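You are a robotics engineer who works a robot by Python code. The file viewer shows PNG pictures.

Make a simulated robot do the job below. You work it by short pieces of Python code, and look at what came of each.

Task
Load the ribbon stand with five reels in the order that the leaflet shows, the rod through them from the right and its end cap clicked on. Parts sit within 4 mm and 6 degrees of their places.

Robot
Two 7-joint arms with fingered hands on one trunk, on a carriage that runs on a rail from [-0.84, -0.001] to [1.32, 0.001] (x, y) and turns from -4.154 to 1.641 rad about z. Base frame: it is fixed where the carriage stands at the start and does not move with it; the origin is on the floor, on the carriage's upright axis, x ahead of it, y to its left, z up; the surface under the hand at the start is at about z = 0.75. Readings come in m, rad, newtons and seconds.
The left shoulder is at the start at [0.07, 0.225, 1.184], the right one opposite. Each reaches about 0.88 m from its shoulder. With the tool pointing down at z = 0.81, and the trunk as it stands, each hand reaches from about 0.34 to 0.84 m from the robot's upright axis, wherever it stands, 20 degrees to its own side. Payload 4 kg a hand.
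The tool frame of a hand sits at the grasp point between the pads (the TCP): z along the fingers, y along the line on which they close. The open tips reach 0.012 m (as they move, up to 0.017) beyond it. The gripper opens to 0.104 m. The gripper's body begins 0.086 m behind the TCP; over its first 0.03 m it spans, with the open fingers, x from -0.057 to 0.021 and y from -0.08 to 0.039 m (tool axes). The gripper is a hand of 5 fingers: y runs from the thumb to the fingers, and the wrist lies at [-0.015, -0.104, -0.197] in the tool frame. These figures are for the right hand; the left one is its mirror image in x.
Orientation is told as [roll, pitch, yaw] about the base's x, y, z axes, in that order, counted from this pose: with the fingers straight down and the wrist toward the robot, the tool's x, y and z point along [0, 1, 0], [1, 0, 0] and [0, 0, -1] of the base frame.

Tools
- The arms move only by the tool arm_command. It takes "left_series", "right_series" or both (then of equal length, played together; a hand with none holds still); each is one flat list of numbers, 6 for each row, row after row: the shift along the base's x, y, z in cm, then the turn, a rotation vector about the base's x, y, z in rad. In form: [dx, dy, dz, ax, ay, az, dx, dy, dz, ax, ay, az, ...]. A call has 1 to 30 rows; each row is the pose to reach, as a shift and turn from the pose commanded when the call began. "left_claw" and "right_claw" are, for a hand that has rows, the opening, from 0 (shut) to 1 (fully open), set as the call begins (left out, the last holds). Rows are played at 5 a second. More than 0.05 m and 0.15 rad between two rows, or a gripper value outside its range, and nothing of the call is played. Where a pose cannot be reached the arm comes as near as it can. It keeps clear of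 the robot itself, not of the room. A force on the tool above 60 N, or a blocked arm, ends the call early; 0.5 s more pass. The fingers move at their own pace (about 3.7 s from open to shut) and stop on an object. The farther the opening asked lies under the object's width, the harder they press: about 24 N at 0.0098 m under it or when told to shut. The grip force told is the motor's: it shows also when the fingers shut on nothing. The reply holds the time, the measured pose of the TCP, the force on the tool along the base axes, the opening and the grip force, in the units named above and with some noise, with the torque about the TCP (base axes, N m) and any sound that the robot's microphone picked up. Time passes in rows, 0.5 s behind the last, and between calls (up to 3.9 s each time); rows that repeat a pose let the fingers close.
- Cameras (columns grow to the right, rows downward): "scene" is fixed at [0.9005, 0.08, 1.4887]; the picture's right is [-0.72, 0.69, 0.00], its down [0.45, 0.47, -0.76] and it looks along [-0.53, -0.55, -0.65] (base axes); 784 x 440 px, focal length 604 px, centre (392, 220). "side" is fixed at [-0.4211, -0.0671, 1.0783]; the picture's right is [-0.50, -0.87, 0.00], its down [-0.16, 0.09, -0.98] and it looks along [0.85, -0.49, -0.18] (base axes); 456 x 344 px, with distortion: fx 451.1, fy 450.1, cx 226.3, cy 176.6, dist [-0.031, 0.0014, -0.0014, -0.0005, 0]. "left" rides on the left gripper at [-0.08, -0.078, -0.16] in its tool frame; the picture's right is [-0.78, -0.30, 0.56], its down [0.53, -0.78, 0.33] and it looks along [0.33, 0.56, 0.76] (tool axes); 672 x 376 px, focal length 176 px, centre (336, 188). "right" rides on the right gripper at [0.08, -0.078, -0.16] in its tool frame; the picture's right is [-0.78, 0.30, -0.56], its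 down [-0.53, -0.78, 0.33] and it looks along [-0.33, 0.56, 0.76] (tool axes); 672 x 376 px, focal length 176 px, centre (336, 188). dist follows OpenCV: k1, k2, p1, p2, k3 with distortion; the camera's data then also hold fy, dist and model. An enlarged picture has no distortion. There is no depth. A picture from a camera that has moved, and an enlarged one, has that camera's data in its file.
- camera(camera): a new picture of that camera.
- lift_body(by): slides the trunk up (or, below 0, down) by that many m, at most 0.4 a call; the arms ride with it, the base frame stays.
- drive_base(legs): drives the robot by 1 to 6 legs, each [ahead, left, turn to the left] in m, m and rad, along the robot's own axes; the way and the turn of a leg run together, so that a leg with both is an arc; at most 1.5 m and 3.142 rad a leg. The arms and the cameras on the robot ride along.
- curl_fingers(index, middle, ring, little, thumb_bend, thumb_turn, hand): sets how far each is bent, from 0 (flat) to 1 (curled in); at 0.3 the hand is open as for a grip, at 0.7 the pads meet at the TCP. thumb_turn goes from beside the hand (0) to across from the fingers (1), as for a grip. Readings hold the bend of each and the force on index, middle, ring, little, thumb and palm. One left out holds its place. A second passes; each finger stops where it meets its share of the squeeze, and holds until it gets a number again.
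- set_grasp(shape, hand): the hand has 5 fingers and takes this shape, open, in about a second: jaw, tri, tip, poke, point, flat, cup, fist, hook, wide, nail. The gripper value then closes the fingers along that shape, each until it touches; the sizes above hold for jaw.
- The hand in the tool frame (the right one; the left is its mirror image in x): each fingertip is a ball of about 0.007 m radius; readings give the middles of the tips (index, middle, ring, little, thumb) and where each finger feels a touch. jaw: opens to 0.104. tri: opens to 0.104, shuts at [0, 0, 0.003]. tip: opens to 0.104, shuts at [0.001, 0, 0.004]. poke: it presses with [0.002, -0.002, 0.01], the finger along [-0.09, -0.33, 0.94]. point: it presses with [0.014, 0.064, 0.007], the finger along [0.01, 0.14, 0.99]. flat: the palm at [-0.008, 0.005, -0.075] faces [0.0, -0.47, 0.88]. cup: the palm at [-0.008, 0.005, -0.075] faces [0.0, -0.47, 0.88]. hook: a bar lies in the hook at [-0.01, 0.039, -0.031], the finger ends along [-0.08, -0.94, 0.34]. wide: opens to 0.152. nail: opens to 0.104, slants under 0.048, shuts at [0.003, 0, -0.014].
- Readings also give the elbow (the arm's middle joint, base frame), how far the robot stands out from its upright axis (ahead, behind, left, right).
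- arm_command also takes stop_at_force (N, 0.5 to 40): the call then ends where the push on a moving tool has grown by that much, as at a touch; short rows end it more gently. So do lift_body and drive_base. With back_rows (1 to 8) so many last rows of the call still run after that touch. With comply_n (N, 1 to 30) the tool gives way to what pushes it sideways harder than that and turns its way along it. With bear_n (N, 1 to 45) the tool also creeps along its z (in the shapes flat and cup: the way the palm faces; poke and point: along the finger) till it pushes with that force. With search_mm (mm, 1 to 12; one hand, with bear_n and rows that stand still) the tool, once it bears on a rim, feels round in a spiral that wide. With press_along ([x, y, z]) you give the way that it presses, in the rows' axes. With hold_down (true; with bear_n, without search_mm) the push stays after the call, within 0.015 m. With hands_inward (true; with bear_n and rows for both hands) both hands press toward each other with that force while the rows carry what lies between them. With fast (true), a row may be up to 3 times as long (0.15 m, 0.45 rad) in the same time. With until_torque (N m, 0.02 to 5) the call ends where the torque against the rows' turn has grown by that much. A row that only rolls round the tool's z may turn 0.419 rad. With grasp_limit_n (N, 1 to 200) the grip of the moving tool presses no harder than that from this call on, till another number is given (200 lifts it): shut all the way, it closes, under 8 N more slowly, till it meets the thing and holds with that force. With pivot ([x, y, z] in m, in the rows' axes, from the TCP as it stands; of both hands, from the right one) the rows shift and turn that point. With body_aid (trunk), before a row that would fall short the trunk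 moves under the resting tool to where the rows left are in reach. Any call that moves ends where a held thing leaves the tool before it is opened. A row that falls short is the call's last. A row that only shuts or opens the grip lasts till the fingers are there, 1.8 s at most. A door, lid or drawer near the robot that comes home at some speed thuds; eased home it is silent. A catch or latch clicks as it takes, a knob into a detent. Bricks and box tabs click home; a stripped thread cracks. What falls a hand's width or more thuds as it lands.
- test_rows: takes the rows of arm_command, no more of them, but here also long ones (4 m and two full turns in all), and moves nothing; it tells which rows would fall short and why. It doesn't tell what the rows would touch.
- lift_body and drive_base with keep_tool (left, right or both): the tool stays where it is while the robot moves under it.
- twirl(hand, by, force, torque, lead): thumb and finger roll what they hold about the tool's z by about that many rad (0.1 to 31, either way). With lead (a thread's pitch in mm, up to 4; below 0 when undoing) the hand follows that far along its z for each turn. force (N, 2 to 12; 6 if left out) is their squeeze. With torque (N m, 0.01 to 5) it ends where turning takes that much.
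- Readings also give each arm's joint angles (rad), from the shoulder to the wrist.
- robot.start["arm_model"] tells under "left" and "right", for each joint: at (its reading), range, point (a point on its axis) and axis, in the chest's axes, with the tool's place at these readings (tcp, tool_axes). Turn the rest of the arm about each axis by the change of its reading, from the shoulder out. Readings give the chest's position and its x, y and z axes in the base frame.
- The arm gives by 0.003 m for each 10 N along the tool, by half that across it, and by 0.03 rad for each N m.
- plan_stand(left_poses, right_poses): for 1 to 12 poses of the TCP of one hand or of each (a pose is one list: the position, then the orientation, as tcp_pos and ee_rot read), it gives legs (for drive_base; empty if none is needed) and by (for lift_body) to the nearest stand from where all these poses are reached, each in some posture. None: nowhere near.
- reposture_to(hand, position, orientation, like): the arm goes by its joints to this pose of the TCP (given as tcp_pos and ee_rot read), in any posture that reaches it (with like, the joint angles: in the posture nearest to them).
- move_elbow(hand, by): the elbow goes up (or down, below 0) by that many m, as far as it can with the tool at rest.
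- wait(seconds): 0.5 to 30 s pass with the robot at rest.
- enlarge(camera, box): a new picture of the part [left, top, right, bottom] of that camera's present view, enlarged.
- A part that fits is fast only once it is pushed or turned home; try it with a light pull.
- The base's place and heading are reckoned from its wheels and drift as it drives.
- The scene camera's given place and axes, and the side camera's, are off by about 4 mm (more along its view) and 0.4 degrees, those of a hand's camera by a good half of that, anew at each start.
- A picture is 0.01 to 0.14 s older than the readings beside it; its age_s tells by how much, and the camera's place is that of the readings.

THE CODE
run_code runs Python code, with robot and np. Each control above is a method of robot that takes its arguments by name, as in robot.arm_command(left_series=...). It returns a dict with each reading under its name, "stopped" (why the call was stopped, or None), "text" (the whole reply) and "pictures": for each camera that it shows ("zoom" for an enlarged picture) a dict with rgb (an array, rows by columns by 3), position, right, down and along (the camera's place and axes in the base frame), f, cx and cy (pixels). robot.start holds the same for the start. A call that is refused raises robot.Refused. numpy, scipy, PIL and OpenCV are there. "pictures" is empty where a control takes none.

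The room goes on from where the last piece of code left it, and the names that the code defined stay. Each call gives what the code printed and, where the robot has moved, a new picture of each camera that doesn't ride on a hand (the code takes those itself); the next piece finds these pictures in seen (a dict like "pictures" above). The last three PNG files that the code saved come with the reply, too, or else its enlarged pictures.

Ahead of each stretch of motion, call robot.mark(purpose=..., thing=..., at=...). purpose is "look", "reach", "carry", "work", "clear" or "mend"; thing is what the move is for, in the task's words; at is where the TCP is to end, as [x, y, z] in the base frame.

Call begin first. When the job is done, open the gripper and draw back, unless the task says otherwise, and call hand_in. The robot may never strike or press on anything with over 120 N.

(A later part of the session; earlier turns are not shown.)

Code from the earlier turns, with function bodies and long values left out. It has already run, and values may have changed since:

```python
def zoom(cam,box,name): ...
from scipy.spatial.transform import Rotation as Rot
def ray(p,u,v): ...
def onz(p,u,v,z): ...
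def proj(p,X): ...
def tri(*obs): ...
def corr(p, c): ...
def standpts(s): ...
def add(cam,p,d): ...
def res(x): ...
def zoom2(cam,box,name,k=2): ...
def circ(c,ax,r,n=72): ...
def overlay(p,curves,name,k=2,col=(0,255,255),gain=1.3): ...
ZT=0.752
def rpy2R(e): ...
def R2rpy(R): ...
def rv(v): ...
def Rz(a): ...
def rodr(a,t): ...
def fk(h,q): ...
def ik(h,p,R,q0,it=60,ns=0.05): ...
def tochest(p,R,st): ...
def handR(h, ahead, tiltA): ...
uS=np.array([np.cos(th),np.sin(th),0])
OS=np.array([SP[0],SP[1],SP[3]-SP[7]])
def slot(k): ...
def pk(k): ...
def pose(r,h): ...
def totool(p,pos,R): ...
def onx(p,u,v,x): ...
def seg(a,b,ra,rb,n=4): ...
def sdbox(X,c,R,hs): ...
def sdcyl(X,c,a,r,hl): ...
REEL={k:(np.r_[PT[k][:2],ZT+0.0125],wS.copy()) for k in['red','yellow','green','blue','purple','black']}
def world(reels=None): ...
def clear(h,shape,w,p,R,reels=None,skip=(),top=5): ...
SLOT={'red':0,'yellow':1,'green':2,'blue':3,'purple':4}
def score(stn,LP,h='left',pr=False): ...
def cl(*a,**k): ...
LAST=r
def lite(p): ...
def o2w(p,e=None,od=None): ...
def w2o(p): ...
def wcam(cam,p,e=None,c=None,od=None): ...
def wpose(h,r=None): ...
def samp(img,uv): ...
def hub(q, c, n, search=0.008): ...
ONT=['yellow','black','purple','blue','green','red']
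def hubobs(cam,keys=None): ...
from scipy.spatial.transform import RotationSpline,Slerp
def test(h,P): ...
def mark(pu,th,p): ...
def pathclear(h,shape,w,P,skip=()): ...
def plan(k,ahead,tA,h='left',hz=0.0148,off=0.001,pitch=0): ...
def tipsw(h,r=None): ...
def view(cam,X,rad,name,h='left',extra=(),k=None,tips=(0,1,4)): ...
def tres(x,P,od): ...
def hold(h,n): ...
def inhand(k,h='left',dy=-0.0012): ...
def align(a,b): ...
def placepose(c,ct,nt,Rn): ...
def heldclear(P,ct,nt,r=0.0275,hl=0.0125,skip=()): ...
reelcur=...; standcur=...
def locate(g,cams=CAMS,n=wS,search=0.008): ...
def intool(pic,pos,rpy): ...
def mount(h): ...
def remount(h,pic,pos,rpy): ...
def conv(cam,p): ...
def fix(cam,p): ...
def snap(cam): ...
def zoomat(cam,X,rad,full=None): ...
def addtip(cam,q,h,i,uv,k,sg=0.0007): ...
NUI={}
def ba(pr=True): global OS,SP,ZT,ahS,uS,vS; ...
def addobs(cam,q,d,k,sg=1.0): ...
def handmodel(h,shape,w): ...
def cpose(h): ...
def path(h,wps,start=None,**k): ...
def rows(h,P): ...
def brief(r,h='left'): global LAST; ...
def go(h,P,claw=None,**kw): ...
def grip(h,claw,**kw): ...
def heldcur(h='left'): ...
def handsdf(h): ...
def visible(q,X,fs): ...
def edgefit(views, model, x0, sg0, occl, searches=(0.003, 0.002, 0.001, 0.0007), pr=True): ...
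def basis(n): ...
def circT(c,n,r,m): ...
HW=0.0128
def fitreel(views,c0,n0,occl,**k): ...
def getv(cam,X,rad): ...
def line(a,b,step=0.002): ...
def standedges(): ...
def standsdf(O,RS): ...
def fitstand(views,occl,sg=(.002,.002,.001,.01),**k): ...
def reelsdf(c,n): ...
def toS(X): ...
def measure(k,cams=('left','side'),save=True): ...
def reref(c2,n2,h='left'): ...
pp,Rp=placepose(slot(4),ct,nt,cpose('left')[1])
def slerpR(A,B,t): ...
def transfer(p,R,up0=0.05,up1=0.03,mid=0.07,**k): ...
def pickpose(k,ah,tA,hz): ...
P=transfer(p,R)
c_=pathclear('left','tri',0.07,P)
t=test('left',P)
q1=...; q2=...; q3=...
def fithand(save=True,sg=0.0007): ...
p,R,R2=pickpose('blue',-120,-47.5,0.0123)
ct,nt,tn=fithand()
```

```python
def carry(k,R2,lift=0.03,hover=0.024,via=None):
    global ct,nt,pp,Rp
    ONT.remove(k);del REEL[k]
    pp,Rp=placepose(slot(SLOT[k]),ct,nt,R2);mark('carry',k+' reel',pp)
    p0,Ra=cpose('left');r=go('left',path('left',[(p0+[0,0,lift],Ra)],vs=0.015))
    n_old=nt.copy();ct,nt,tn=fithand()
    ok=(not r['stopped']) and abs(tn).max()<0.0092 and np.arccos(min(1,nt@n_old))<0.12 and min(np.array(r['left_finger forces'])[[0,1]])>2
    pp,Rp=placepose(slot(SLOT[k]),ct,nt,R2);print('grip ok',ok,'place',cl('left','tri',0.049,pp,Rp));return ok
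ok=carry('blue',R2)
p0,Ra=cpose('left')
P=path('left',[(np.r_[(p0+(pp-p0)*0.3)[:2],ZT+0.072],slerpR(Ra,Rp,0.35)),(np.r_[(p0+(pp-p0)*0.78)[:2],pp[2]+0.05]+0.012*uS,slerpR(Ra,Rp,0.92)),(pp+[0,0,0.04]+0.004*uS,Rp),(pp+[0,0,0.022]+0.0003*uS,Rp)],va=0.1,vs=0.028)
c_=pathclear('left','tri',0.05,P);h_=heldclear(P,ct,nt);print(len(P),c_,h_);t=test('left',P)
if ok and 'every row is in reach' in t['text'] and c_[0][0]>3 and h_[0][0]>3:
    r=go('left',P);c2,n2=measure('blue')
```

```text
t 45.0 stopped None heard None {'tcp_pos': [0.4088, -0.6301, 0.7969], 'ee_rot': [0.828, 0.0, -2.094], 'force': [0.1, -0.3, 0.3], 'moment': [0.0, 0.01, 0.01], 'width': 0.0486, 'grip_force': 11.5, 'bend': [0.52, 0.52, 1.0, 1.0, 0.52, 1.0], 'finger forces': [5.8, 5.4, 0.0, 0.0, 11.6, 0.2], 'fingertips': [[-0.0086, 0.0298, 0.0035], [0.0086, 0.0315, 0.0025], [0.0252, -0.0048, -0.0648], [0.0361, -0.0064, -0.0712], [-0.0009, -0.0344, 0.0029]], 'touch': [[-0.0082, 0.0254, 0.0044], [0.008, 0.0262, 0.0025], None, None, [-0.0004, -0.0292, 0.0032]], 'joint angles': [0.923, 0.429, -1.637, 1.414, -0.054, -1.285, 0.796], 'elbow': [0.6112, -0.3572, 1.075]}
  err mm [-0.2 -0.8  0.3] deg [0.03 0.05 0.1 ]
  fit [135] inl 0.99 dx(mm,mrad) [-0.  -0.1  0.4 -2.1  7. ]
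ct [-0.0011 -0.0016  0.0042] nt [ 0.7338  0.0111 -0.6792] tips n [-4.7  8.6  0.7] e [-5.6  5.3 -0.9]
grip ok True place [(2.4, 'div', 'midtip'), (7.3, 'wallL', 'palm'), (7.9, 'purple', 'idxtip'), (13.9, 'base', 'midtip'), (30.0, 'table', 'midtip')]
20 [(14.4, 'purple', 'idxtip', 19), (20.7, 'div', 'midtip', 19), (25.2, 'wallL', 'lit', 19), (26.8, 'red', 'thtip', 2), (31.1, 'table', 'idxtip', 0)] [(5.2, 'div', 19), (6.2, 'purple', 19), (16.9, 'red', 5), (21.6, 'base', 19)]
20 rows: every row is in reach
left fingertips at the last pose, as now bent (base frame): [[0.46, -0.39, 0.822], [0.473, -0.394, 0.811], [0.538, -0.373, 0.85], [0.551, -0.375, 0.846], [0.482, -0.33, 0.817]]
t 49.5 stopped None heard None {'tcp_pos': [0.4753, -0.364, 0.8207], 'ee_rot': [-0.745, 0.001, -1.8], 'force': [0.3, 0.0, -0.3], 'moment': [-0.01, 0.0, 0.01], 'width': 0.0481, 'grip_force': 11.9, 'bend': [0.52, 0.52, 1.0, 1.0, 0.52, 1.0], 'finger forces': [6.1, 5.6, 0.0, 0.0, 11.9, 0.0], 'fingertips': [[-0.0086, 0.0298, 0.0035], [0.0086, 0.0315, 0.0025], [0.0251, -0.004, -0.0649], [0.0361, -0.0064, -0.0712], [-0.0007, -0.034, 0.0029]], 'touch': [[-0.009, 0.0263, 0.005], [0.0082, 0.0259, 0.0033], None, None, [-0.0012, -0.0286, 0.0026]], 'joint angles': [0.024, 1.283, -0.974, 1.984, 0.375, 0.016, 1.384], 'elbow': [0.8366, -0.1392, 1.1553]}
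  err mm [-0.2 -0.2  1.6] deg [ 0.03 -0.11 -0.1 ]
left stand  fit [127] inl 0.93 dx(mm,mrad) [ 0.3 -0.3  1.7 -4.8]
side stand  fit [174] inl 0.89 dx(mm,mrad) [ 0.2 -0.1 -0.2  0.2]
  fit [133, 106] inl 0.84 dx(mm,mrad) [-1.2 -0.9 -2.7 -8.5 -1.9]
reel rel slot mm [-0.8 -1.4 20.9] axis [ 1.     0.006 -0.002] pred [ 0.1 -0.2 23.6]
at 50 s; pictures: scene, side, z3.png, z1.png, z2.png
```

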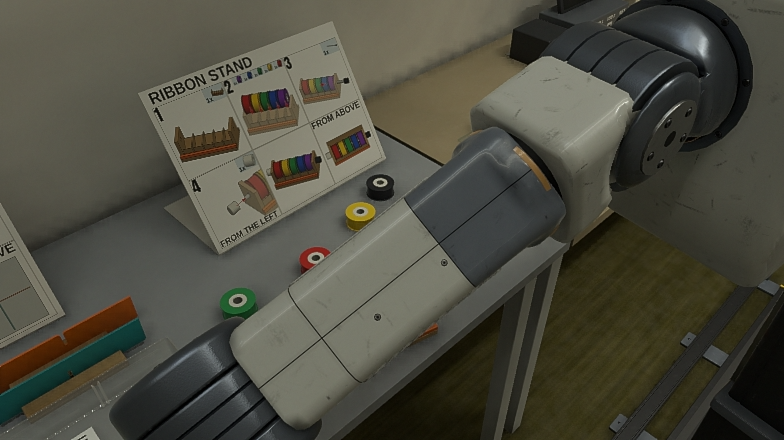

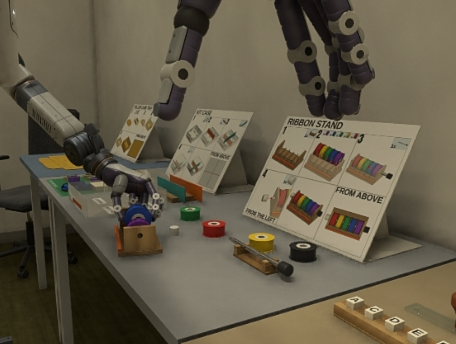

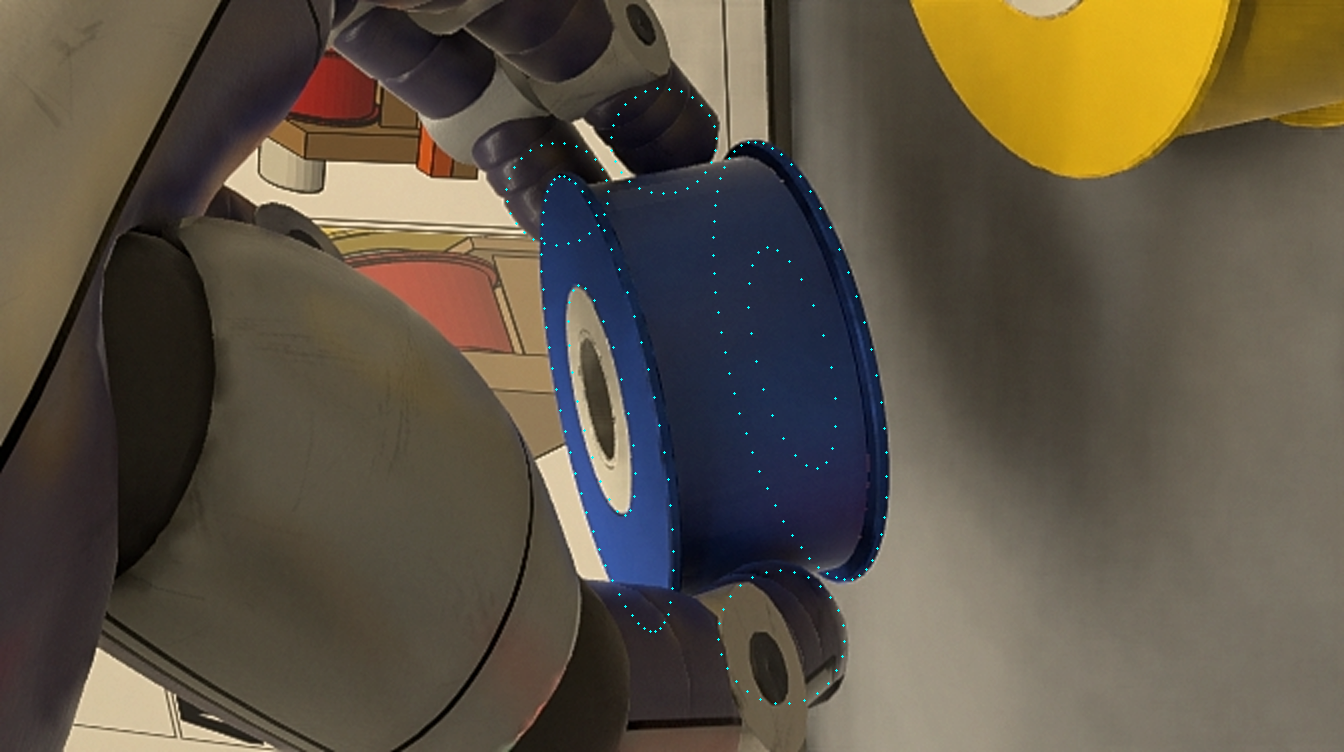

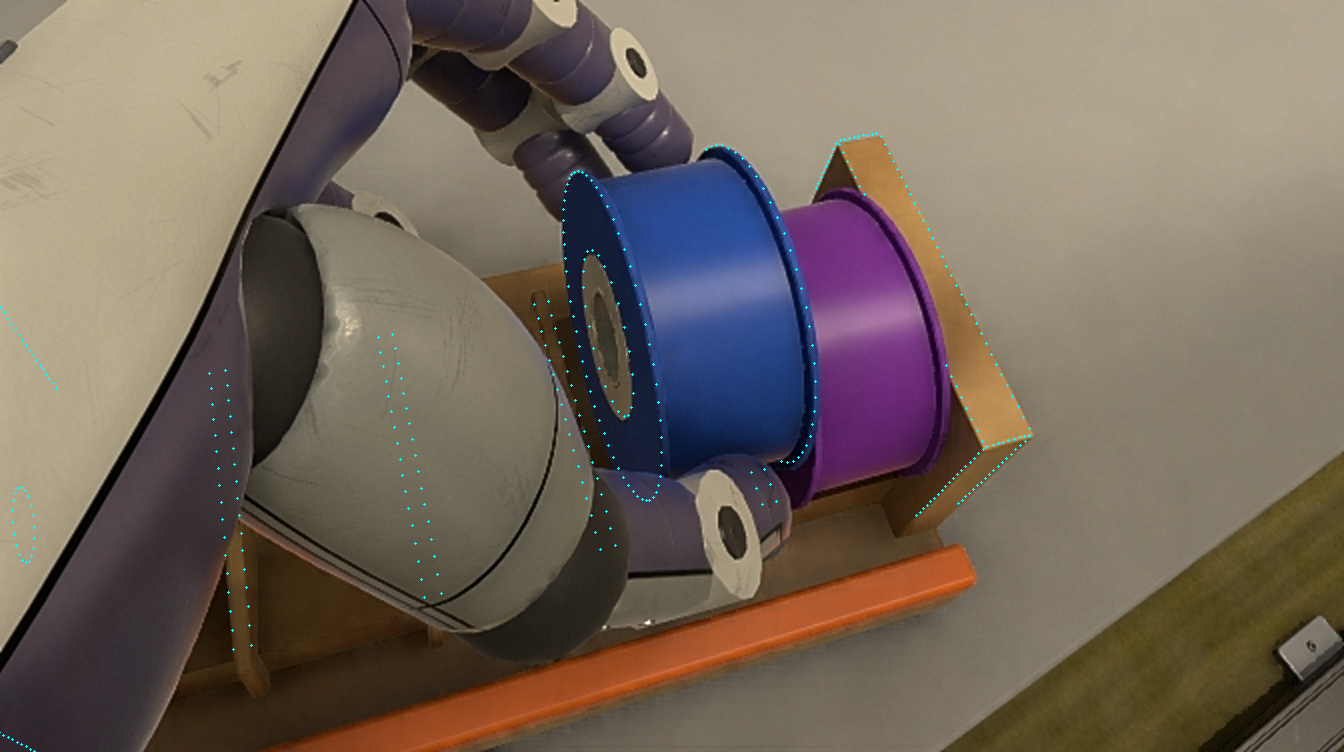

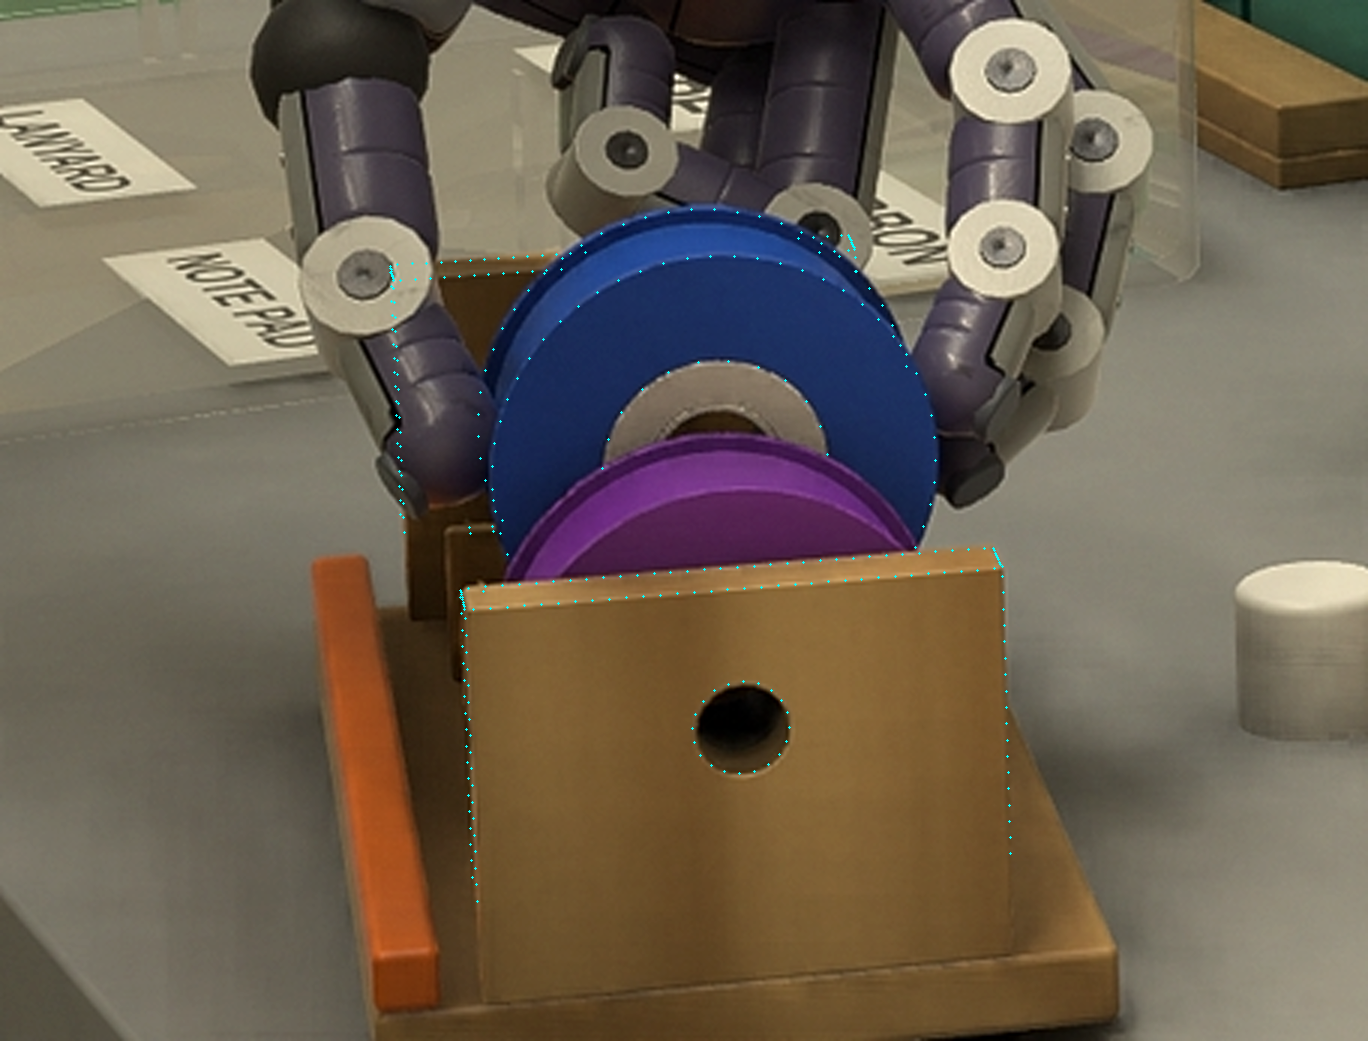

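```python
def lower(k,du=0.0002,cams=('left','side')):
    global ct,nt,c2,n2
    ct,nt=reref(c2,n2);pc,Rc=cpose('left');tgt=pc+(slot(SLOT[k])-c2)+du*uS+[0,0,-0.0002];Rn=align(n2,uS*np.sign(n2@uS))@Rc
    r=go('left',path('left',[(np.r_[tgt[:2],pc[2]-0.002],Rn),(tgt,Rn)],vs=0.004),stop_at_force=3)
    c2,n2=measure(k,cams);return r
r=lower('blue')
```

```text
t 51.3 stopped None heard None {'tcp_pos': [0.4772, -0.3631, 0.7982], 'ee_rot': [-0.744, -0.002, -1.808], 'force': [0.1, 0.1, -0.7], 'moment': [0.03, 0.02, -0.02], 'width': 0.0483, 'grip_force': 11.6, 'bend': [0.52, 0.52, 1.0, 1.0, 0.52, 1.0], 'finger forces': [6.3, 5.6, 0.1, 0.1, 12.1, 0.0], 'fingertips': [[-0.0086, 0.0298, 0.0035], [0.0086, 0.0315, 0.0025], [0.0251, -0.004, -0.0649], [0.0361, -0.0064, -0.0712], [-0.0007, -0.034, 0.0029]], 'touch': [[-0.0094, 0.0255, 0.0053], [0.0079, 0.0262, 0.0022], None, None, [-0.0017, -0.0284, 0.0029]], 'joint angles': [0.056, 1.246, -1.03, 1.918, 0.361, 0.054, 1.374], 'elbow': [0.8303, -0.1434, 1.1459]}
  err mm [ 0.4 -0.4  0.3] deg [-0.13 -0.04 -0.19]
left stand  fit [131] inl 0.95 dx(mm,mrad) [ 0.7 -0.9  0.3 -4.1]
side stand  fit [172] inl 0.93 dx(mm,mrad) [ 0.2 -0.1 -0.2  0. ]
  fit [128, 49] inl 0.76 dx(mm,mrad) [-0.8  0.1 -0.2 -2.5 -4.4]
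reel rel slot mm [ 0.1 -0.1 -1.8] axis [1.    0.003 0.002] pred [ 0.9 -0.  -1.6]
at 51 s; pictures: scene, side, z1.png, z2.png
```

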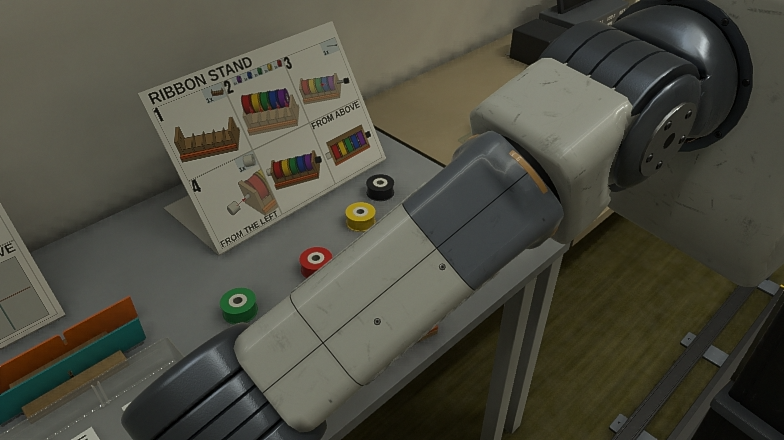

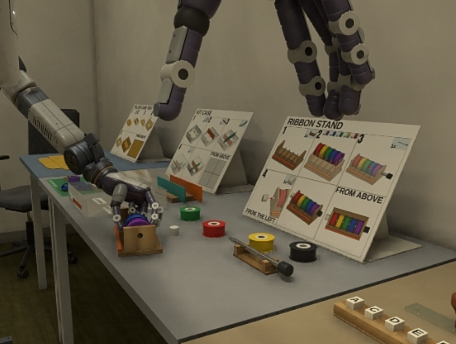

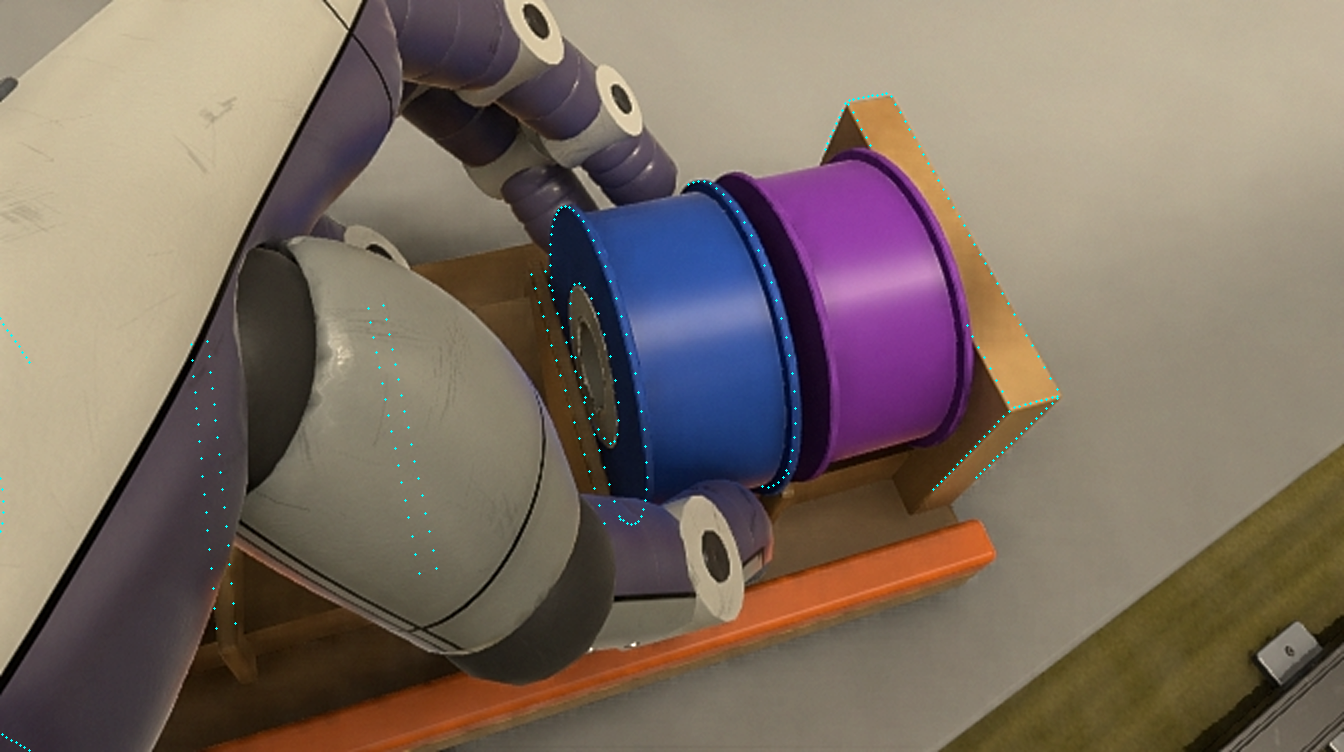

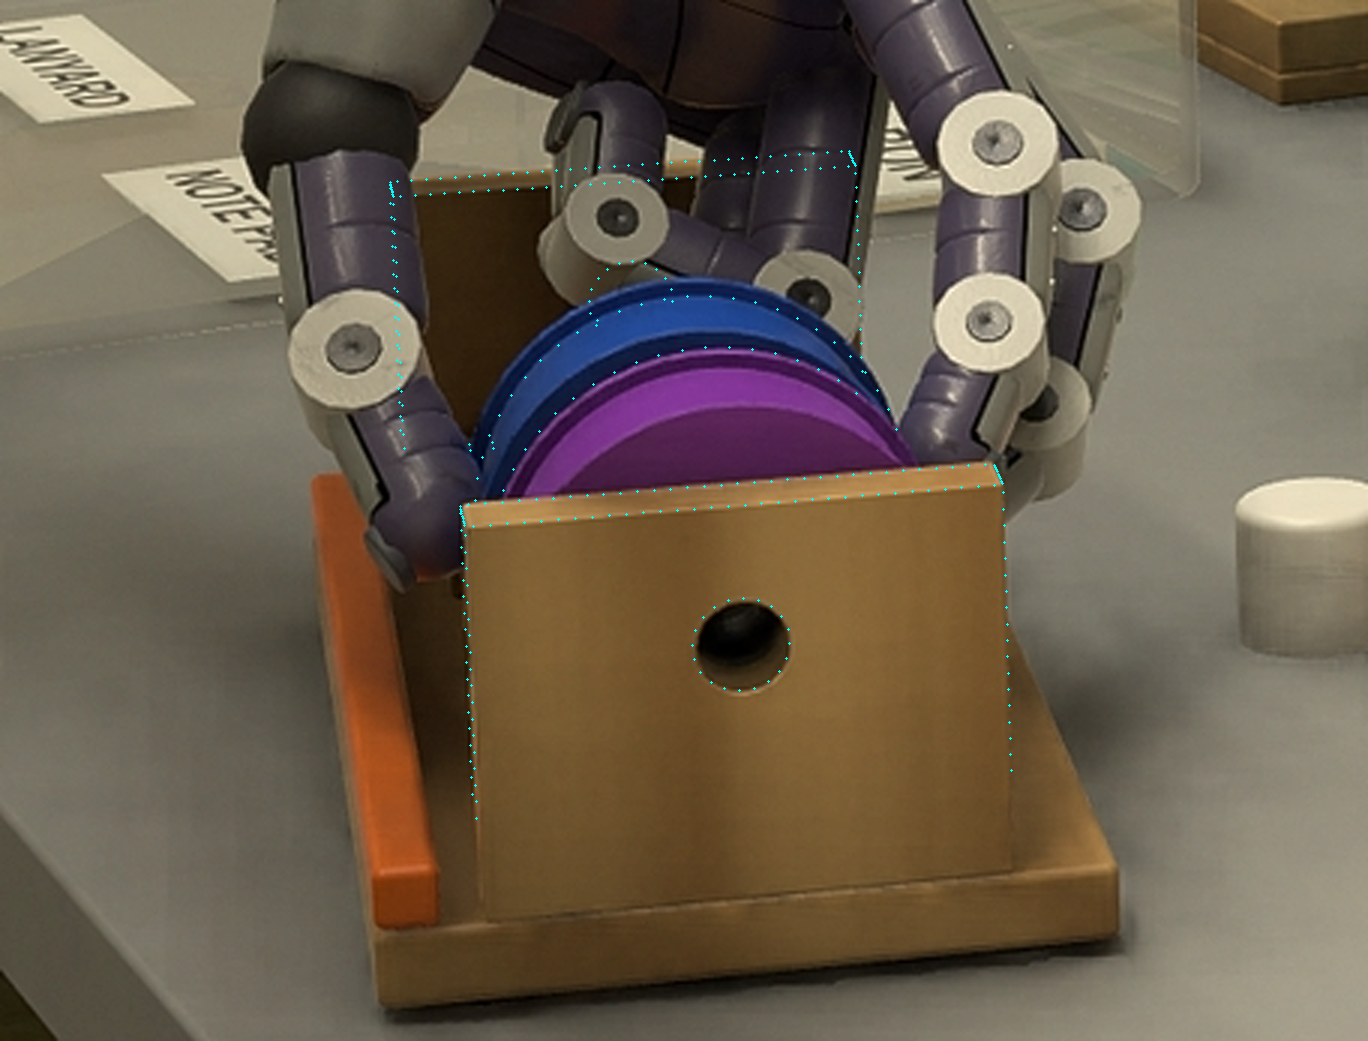

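```python
REEL['blue']=(slot(3),uS.copy())
st=dict(REEL)
for k,ah in(('red',-88),('yellow',-122),('green',-50)):
    for tA in(40,44):
        p,R,p2,R2,_,_=plan(k,ah,tA,hz=0.0135,off=-0.0005);print(k,tA,cl('left','tri',0.07,p,R,st,[k],4),'\n    ',cl('left','tri',0.049,p2,R2,st,[k],5))
    st[k]=(slot(SLOT[k]),uS)
    Pt=transfer(p,R);Pc=path('left',[(p+[0,0,0.04],R),(p2+[0,0,0.055],R2),(p2,R2)],start=(p,R))
    test('left',Pt[::2]+[(p,R)]+Pc[::2]+[(p2,R2)])
```

```text
red 40 [(1.3, 'table', 'midtip'), (28.6, 'green', 'palm'), (31.7, 'cap', 'thumb'), (39.7, 'wallL', 'wrist')] 
     [(2.0, 'div', 'idxtip'), (2.8, 'wallL', 'midtip'), (11.5, 'blue', 'palm'), (13.0, 'base', 'idxtip'), (26.0, 'purple', 'palm')]
red 44 [(0.9, 'table', 'midtip'), (22.8, 'green', 'palm'), (30.8, 'cap', 'thumb'), (34.2, 'wallL', 'wrist')] 
     [(1.8, 'div', 'idxtip'), (2.4, 'wallL', 'midtip'), (13.4, 'base', 'idxtip'), (17.0, 'blue', 'palm'), (29.5, 'table', 'idxtip')]
14 rows: every row is in reach
left fingertips at the last pose, as now bent (base frame): [[0.549, -0.41, 0.788], [0.559, -0.414, 0.801], [0.532, -0.371, 0.86], [0.536, -0.37, 0.873], [0.569, -0.349, 0.794]]
yellow 40 [(1.3, 'table', 'midtip'), (11.1, 'rod', 'thtip'), (21.7, 'cradle', 'thtip'), (26.7, 'black', 'idxtip')] 
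     [(2.0, 'div', 'idxtip'), (3.7, 'blue', 'idx'), (8.0, 'red', 'midtip'), (11.6, 'purple', 'palm'), (13.0, 'base', 'idxtip')]
yellow 44 [(0.9, 'table', 'midtip'), (11.2, 'rod', 'thtip'), (21.7, 'cradle', 'thtip'), (27.0, 'black', 'idxtip')] 
     [(1.8, 'div', 'idxtip'), (5.8, 'blue', 'idx'), (7.6, 'red', 'midtip'), (13.4, 'base', 'idxtip'), (17.1, 'purple', 'palm')]
15 rows: every row is in reach
left fingertips at the last pose, as now bent (base frame): [[0.519, -0.403, 0.788], [0.529, -0.407, 0.801], [0.501, -0.364, 0.86], [0.506, -0.363, 0.873], [0.538, -0.342, 0.794]]
green 40 [(1.3, 'table', 'midtip'), (29.1, 'box', 'palm'), (62.8, 'wallL', 'wrist'), (67.0, 'red', 'wrist')] 
     [(0.7, 'blue', 'idx'), (2.0, 'div', 'idxtip'), (3.7, 'purple', 'idx'), (8.0, 'yellow', 'midtip'), (11.3, 'wallR', 'idx')]
green 44 [(0.9, 'table', 'midtip'), (27.1, 'box', 'palm'), (61.5, 'wallL', 'wrist'), (65.6, 'red', 'wrist')] 
     [(1.0, 'blue', 'idx'), (1.8, 'div', 'idxtip'), (5.8, 'purple', 'idx'), (7.6, 'yellow', 'midtip'), (13.4, 'base', 'idxtip')]
16 rows: every row is in reach
left fingertips at the last pose, as now bent (base frame): [[0.489, -0.396, 0.788], [0.499, -0.399, 0.801], [0.471, -0.356, 0.86], [0.476, -0.355, 0.873], [0.508, -0.335, 0.794]]
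at 51 s; pictures: scene, side
```

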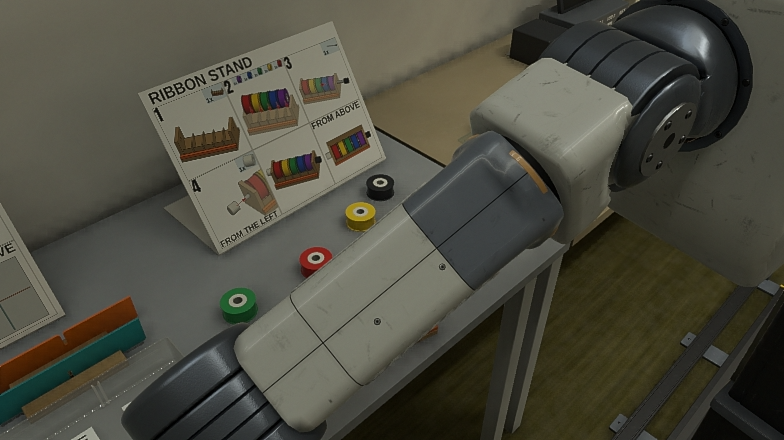

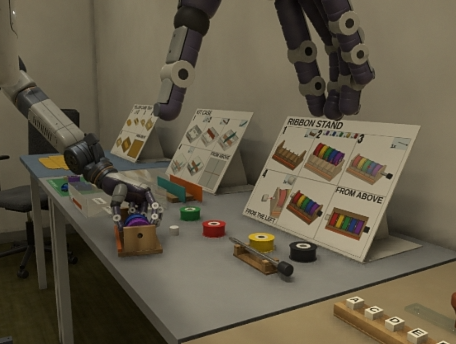

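```python
def approach(prev,k,ah,tA,hz):
    global p,R,R2,q1,q2,q3
    p,R,R2=pickpose(k,ah,tA,hz)
    P=transfer(p,R);c_=pathclear('left','tri',0.07,P);print(len(P),c_);t=test('left',P)
    if 'every row is in reach' in t['text'] and c_[0][0]>3:
        mark('clear',prev+' reel',cpose('left')[0]+[0,0,0.04]);r=grip('left',0.68)
        mark('reach',k+' reel',p);r=go('left',P)
        hubobs('left',[k]);ba(False);print(list(NUI.items())[-1])
        cur=reelcur(*REEL[k]);X=wpose('left')[0]-[0,0,0.015]
        q2=view('side',X,0.06,'z2.png',extra=cur);q3=view('left',X,0.06,'z3.png',extra=cur)
approach('blue','red',-88,41,0.0125)
```

```text
8 [(9.3, 'blue', 'midtip', 0), (13.3, 'red', 'midtip', 7), (18.2, 'purple', 'idxtip', 0), (19.1, 'div', 'midtip', 0), (20.9, 'wallL', 'palm', 0)]
8 rows: every row is in reach
left fingertips at the last pose, as now bent (base frame): [[0.468, -0.578, 0.8], [0.481, -0.579, 0.789], [0.538, -0.542, 0.83], [0.55, -0.54, 0.826], [0.472, -0.514, 0.795]]
t 52.6 stopped None heard None {'tcp_pos': [0.4773, -0.363, 0.7981], 'ee_rot': [-0.744, -0.002, -1.808], 'force': [0.3, 0.8, 0.5], 'mean force': [-0.28, -0.43, 0.1], 'moment': [0.02, 0.03, 0.01], 'width': 0.0707, 'grip_force': 0.1, 'bend': [0.43, 0.43, 0.96, 0.97, 0.43, 0.99], 'finger forces': [0.0, 0.0, 0.0, 0.0, 0.0, 0.0], 'fingertips': [[-0.0093, 0.0418, 0.004], [0.0083, 0.042, 0.0043], [0.0247, -0.0069, -0.057], [0.0371, -0.0094, -0.0617], [-0.0005, -0.0445, 0.0031]], 'joint angles': [0.056, 1.246, -1.03, 1.918, 0.361, 0.054, 1.374], 'elbow': [0.8303, -0.1434, 1.1459]}
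  err mm [ 0.5 -0.3  0.2] deg [-0.13 -0.04 -0.19]
t 54.8 stopped None heard None {'tcp_pos': [0.4738, -0.5469, 0.7983], 'ee_rot': [-0.716, -0.003, -1.539], 'force': [-1.1, 0.8, 0.0], 'moment': [0.02, 0.01, 0.0], 'width': 0.0699, 'grip_force': 0.0, 'bend': [0.43, 0.43, 0.95, 0.96, 0.44, 0.99], 'finger forces': [0.1, 0.0, 0.1, 0.1, 0.0, 0.1], 'fingertips': [[-0.0093, 0.0418, 0.004], [0.0083, 0.042, 0.0043], [0.0242, -0.0066, -0.0551], [0.0371, -0.0094, -0.0617], [0.0004, -0.043, 0.0039]], 'joint angles': [0.574, 1.028, -1.272, 1.606, 0.522, -0.124, 1.501], 'elbow': [0.7853, -0.2312, 1.1103]}
  err mm [-1.9  1.7  1.2] deg [-0.17  0.02 -0.1 ]
left red [ 0.9 -0.5  0. ] 13.93
(('left', 0.4738, -0.5469, 0.7983), array([-0.0006,  0.0003, -0.    ]))
at 55 s; pictures: scene, side, z2.png, z3.png
```

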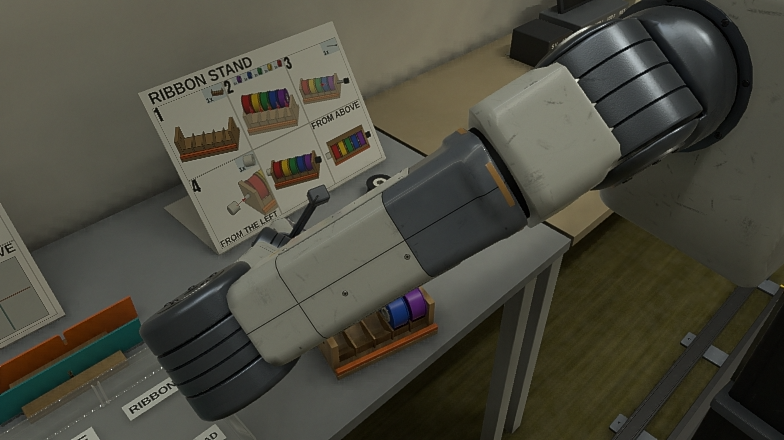

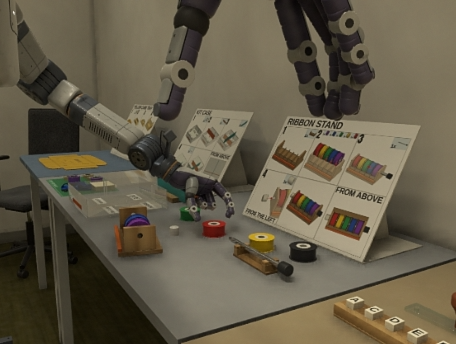

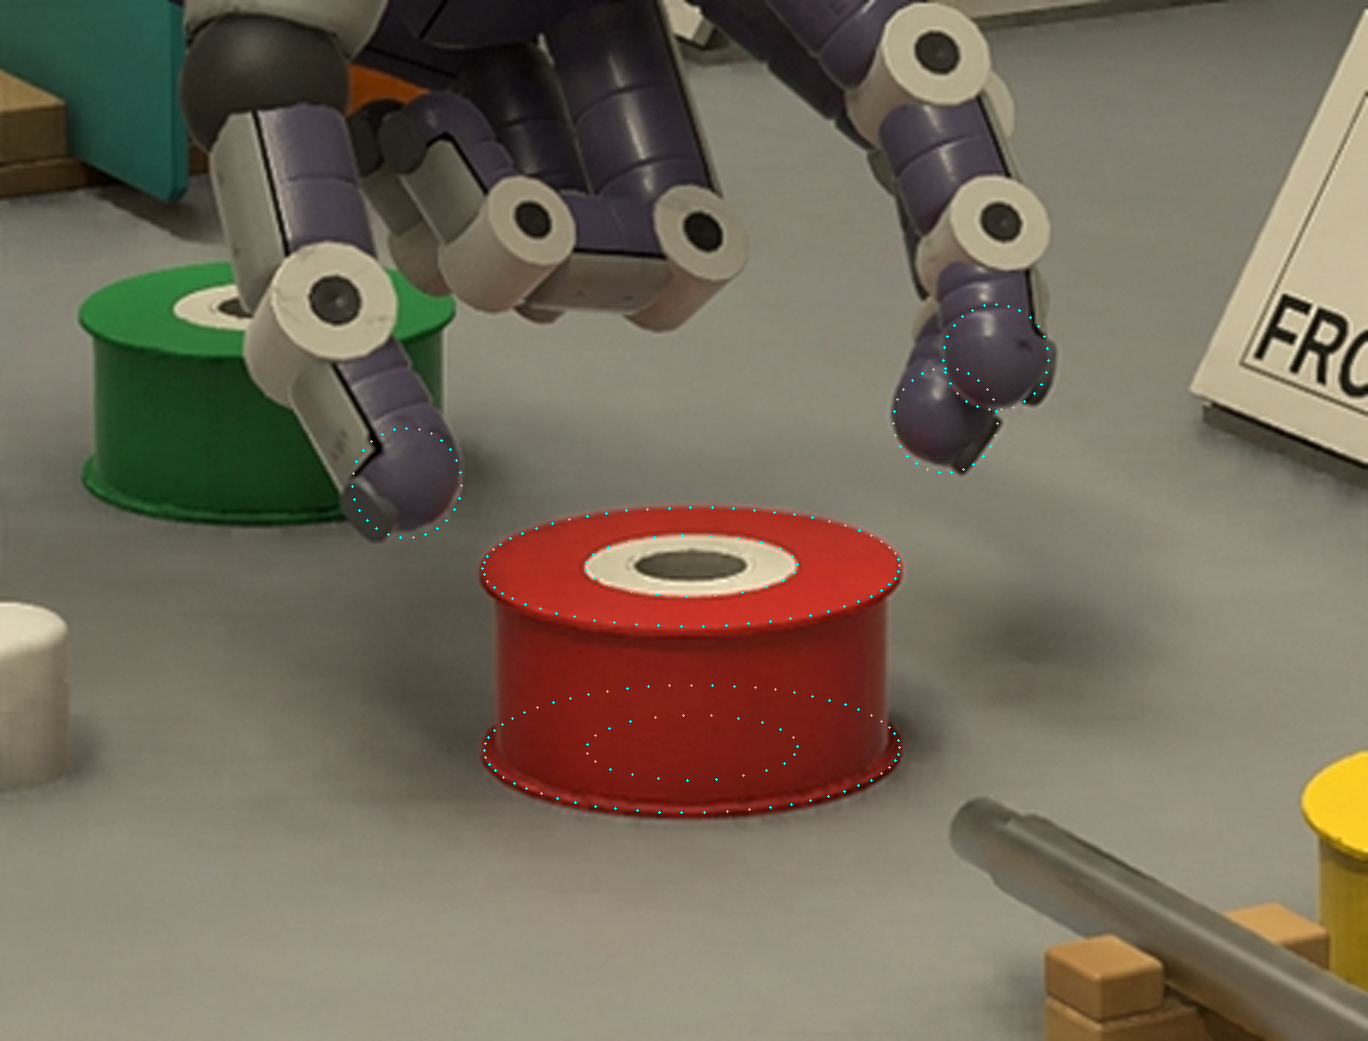

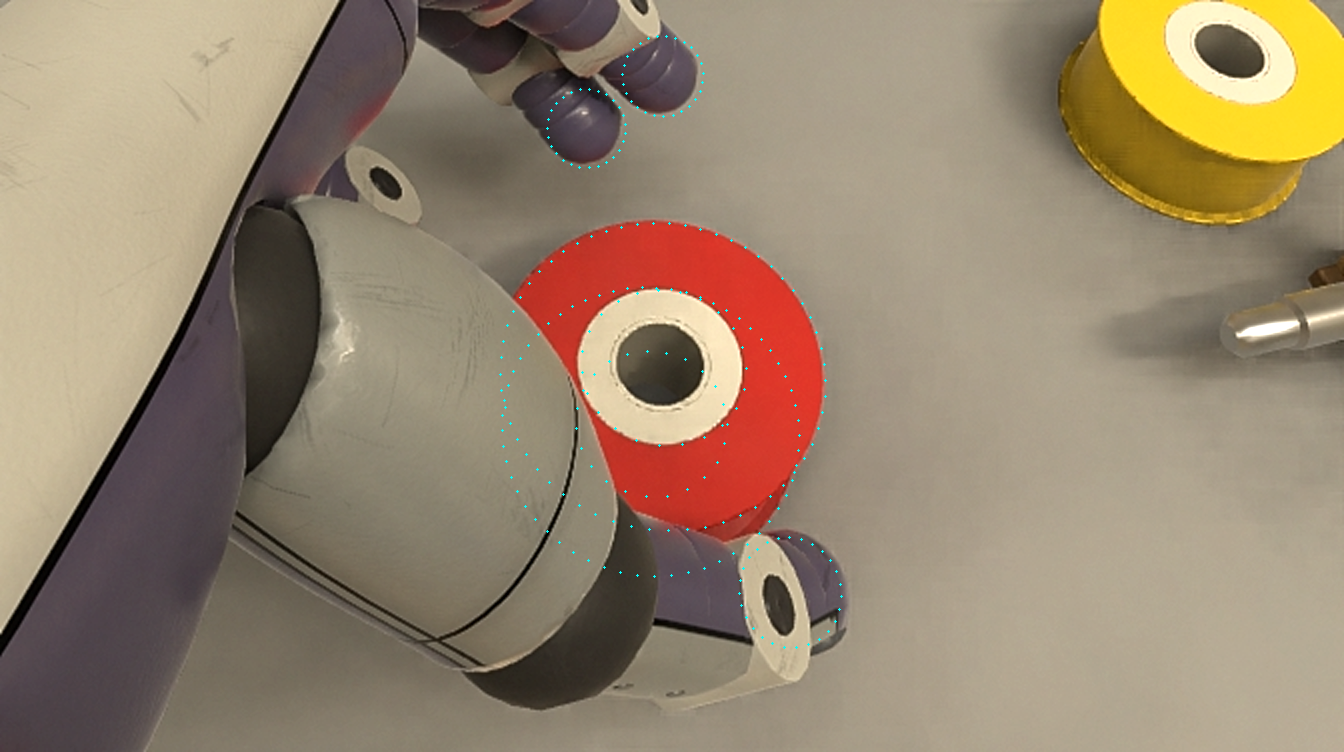

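```python
p,R,R2=pickpose('red',-88,41,0.0121);p=p+[0.0013,-0.0008,0]
r=go('left',path('left',[(p,R)],vs=0.012))
r=grip('left',0.0,grasp_limit_n=12)
ct,nt=inhand('red',dy=0);ct,nt,tn=fithand()
q2=view('side',wpose('left')[0],0.045,'z2.png',extra=heldcur())
```

```text
t 55.9 stopped None heard None {'tcp_pos': [0.4765, -0.5485, 0.7665], 'ee_rot': [-0.716, -0.003, -1.541], 'force': [-0.1, -0.1, -0.1], 'moment': [-0.01, 0.03, 0.02], 'width': 0.0699, 'grip_force': 0.1, 'bend': [0.43, 0.43, 0.95, 0.96, 0.44, 0.99], 'finger forces': [0.0, 0.0, 0.0, 0.0, 0.0, 0.0], 'fingertips': [[-0.0093, 0.0418, 0.004], [0.0083, 0.042, 0.0043], [0.0242, -0.0066, -0.0551], [0.0371, -0.0094, -0.0617], [0.0004, -0.043, 0.0039]], 'joint angles': [0.546, 0.972, -1.278, 1.499, 0.511, -0.059, 1.48], 'elbow': [0.7725, -0.2349, 1.095]}
  err mm [-0.8  1.1 -0.2] deg [-0.17  0.02 -0.21]
t 57.7 stopped None heard None {'tcp_pos': [0.4769, -0.5486, 0.7665], 'ee_rot': [-0.715, -0.002, -1.539], 'force': [0.6, -0.9, -0.4], 'mean force': [-0.01, -0.14, 0.19], 'moment': [-0.02, -0.04, 0.0], 'width': 0.0494, 'grip_force': 11.9, 'bend': [0.51, 0.51, 0.99, 1.0, 0.5, 1.0], 'finger forces': [5.8, 5.8, 0.1, 0.1, 11.5, 0.0], 'fingertips': [[-0.0086, 0.0312, 0.0036], [0.0084, 0.0317, 0.0036], [0.0237, -0.0071, -0.0608], [0.0359, -0.0076, -0.0672], [-0.0007, -0.0333, 0.0029]], 'touch': [[-0.0083, 0.0271, 0.0027], [0.0081, 0.0273, 0.0041], None, None, [0.0003, -0.0277, 0.0023]], 'joint angles': [0.545, 0.972, -1.276, 1.499, 0.51, -0.061, 1.48], 'elbow': [0.7725, -0.2349, 1.095]}
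  err mm [-0.4  1.  -0.2] deg [-0.11 -0.04 -0.1 ]
  fit [125] inl 0.99 dx(mm,mrad) [-0.2  1.8 -0.6 -4.4 -3.3]
ct [ 0.0011 -0.0004  0.0024] nt [-0.6515  0.0016 -0.7587] tips n [ 5.4 -5.7  0.7] e [-8.1  4.8 -1.7]
at 58 s; pictures: scene, side, z3.png, z2.png
```

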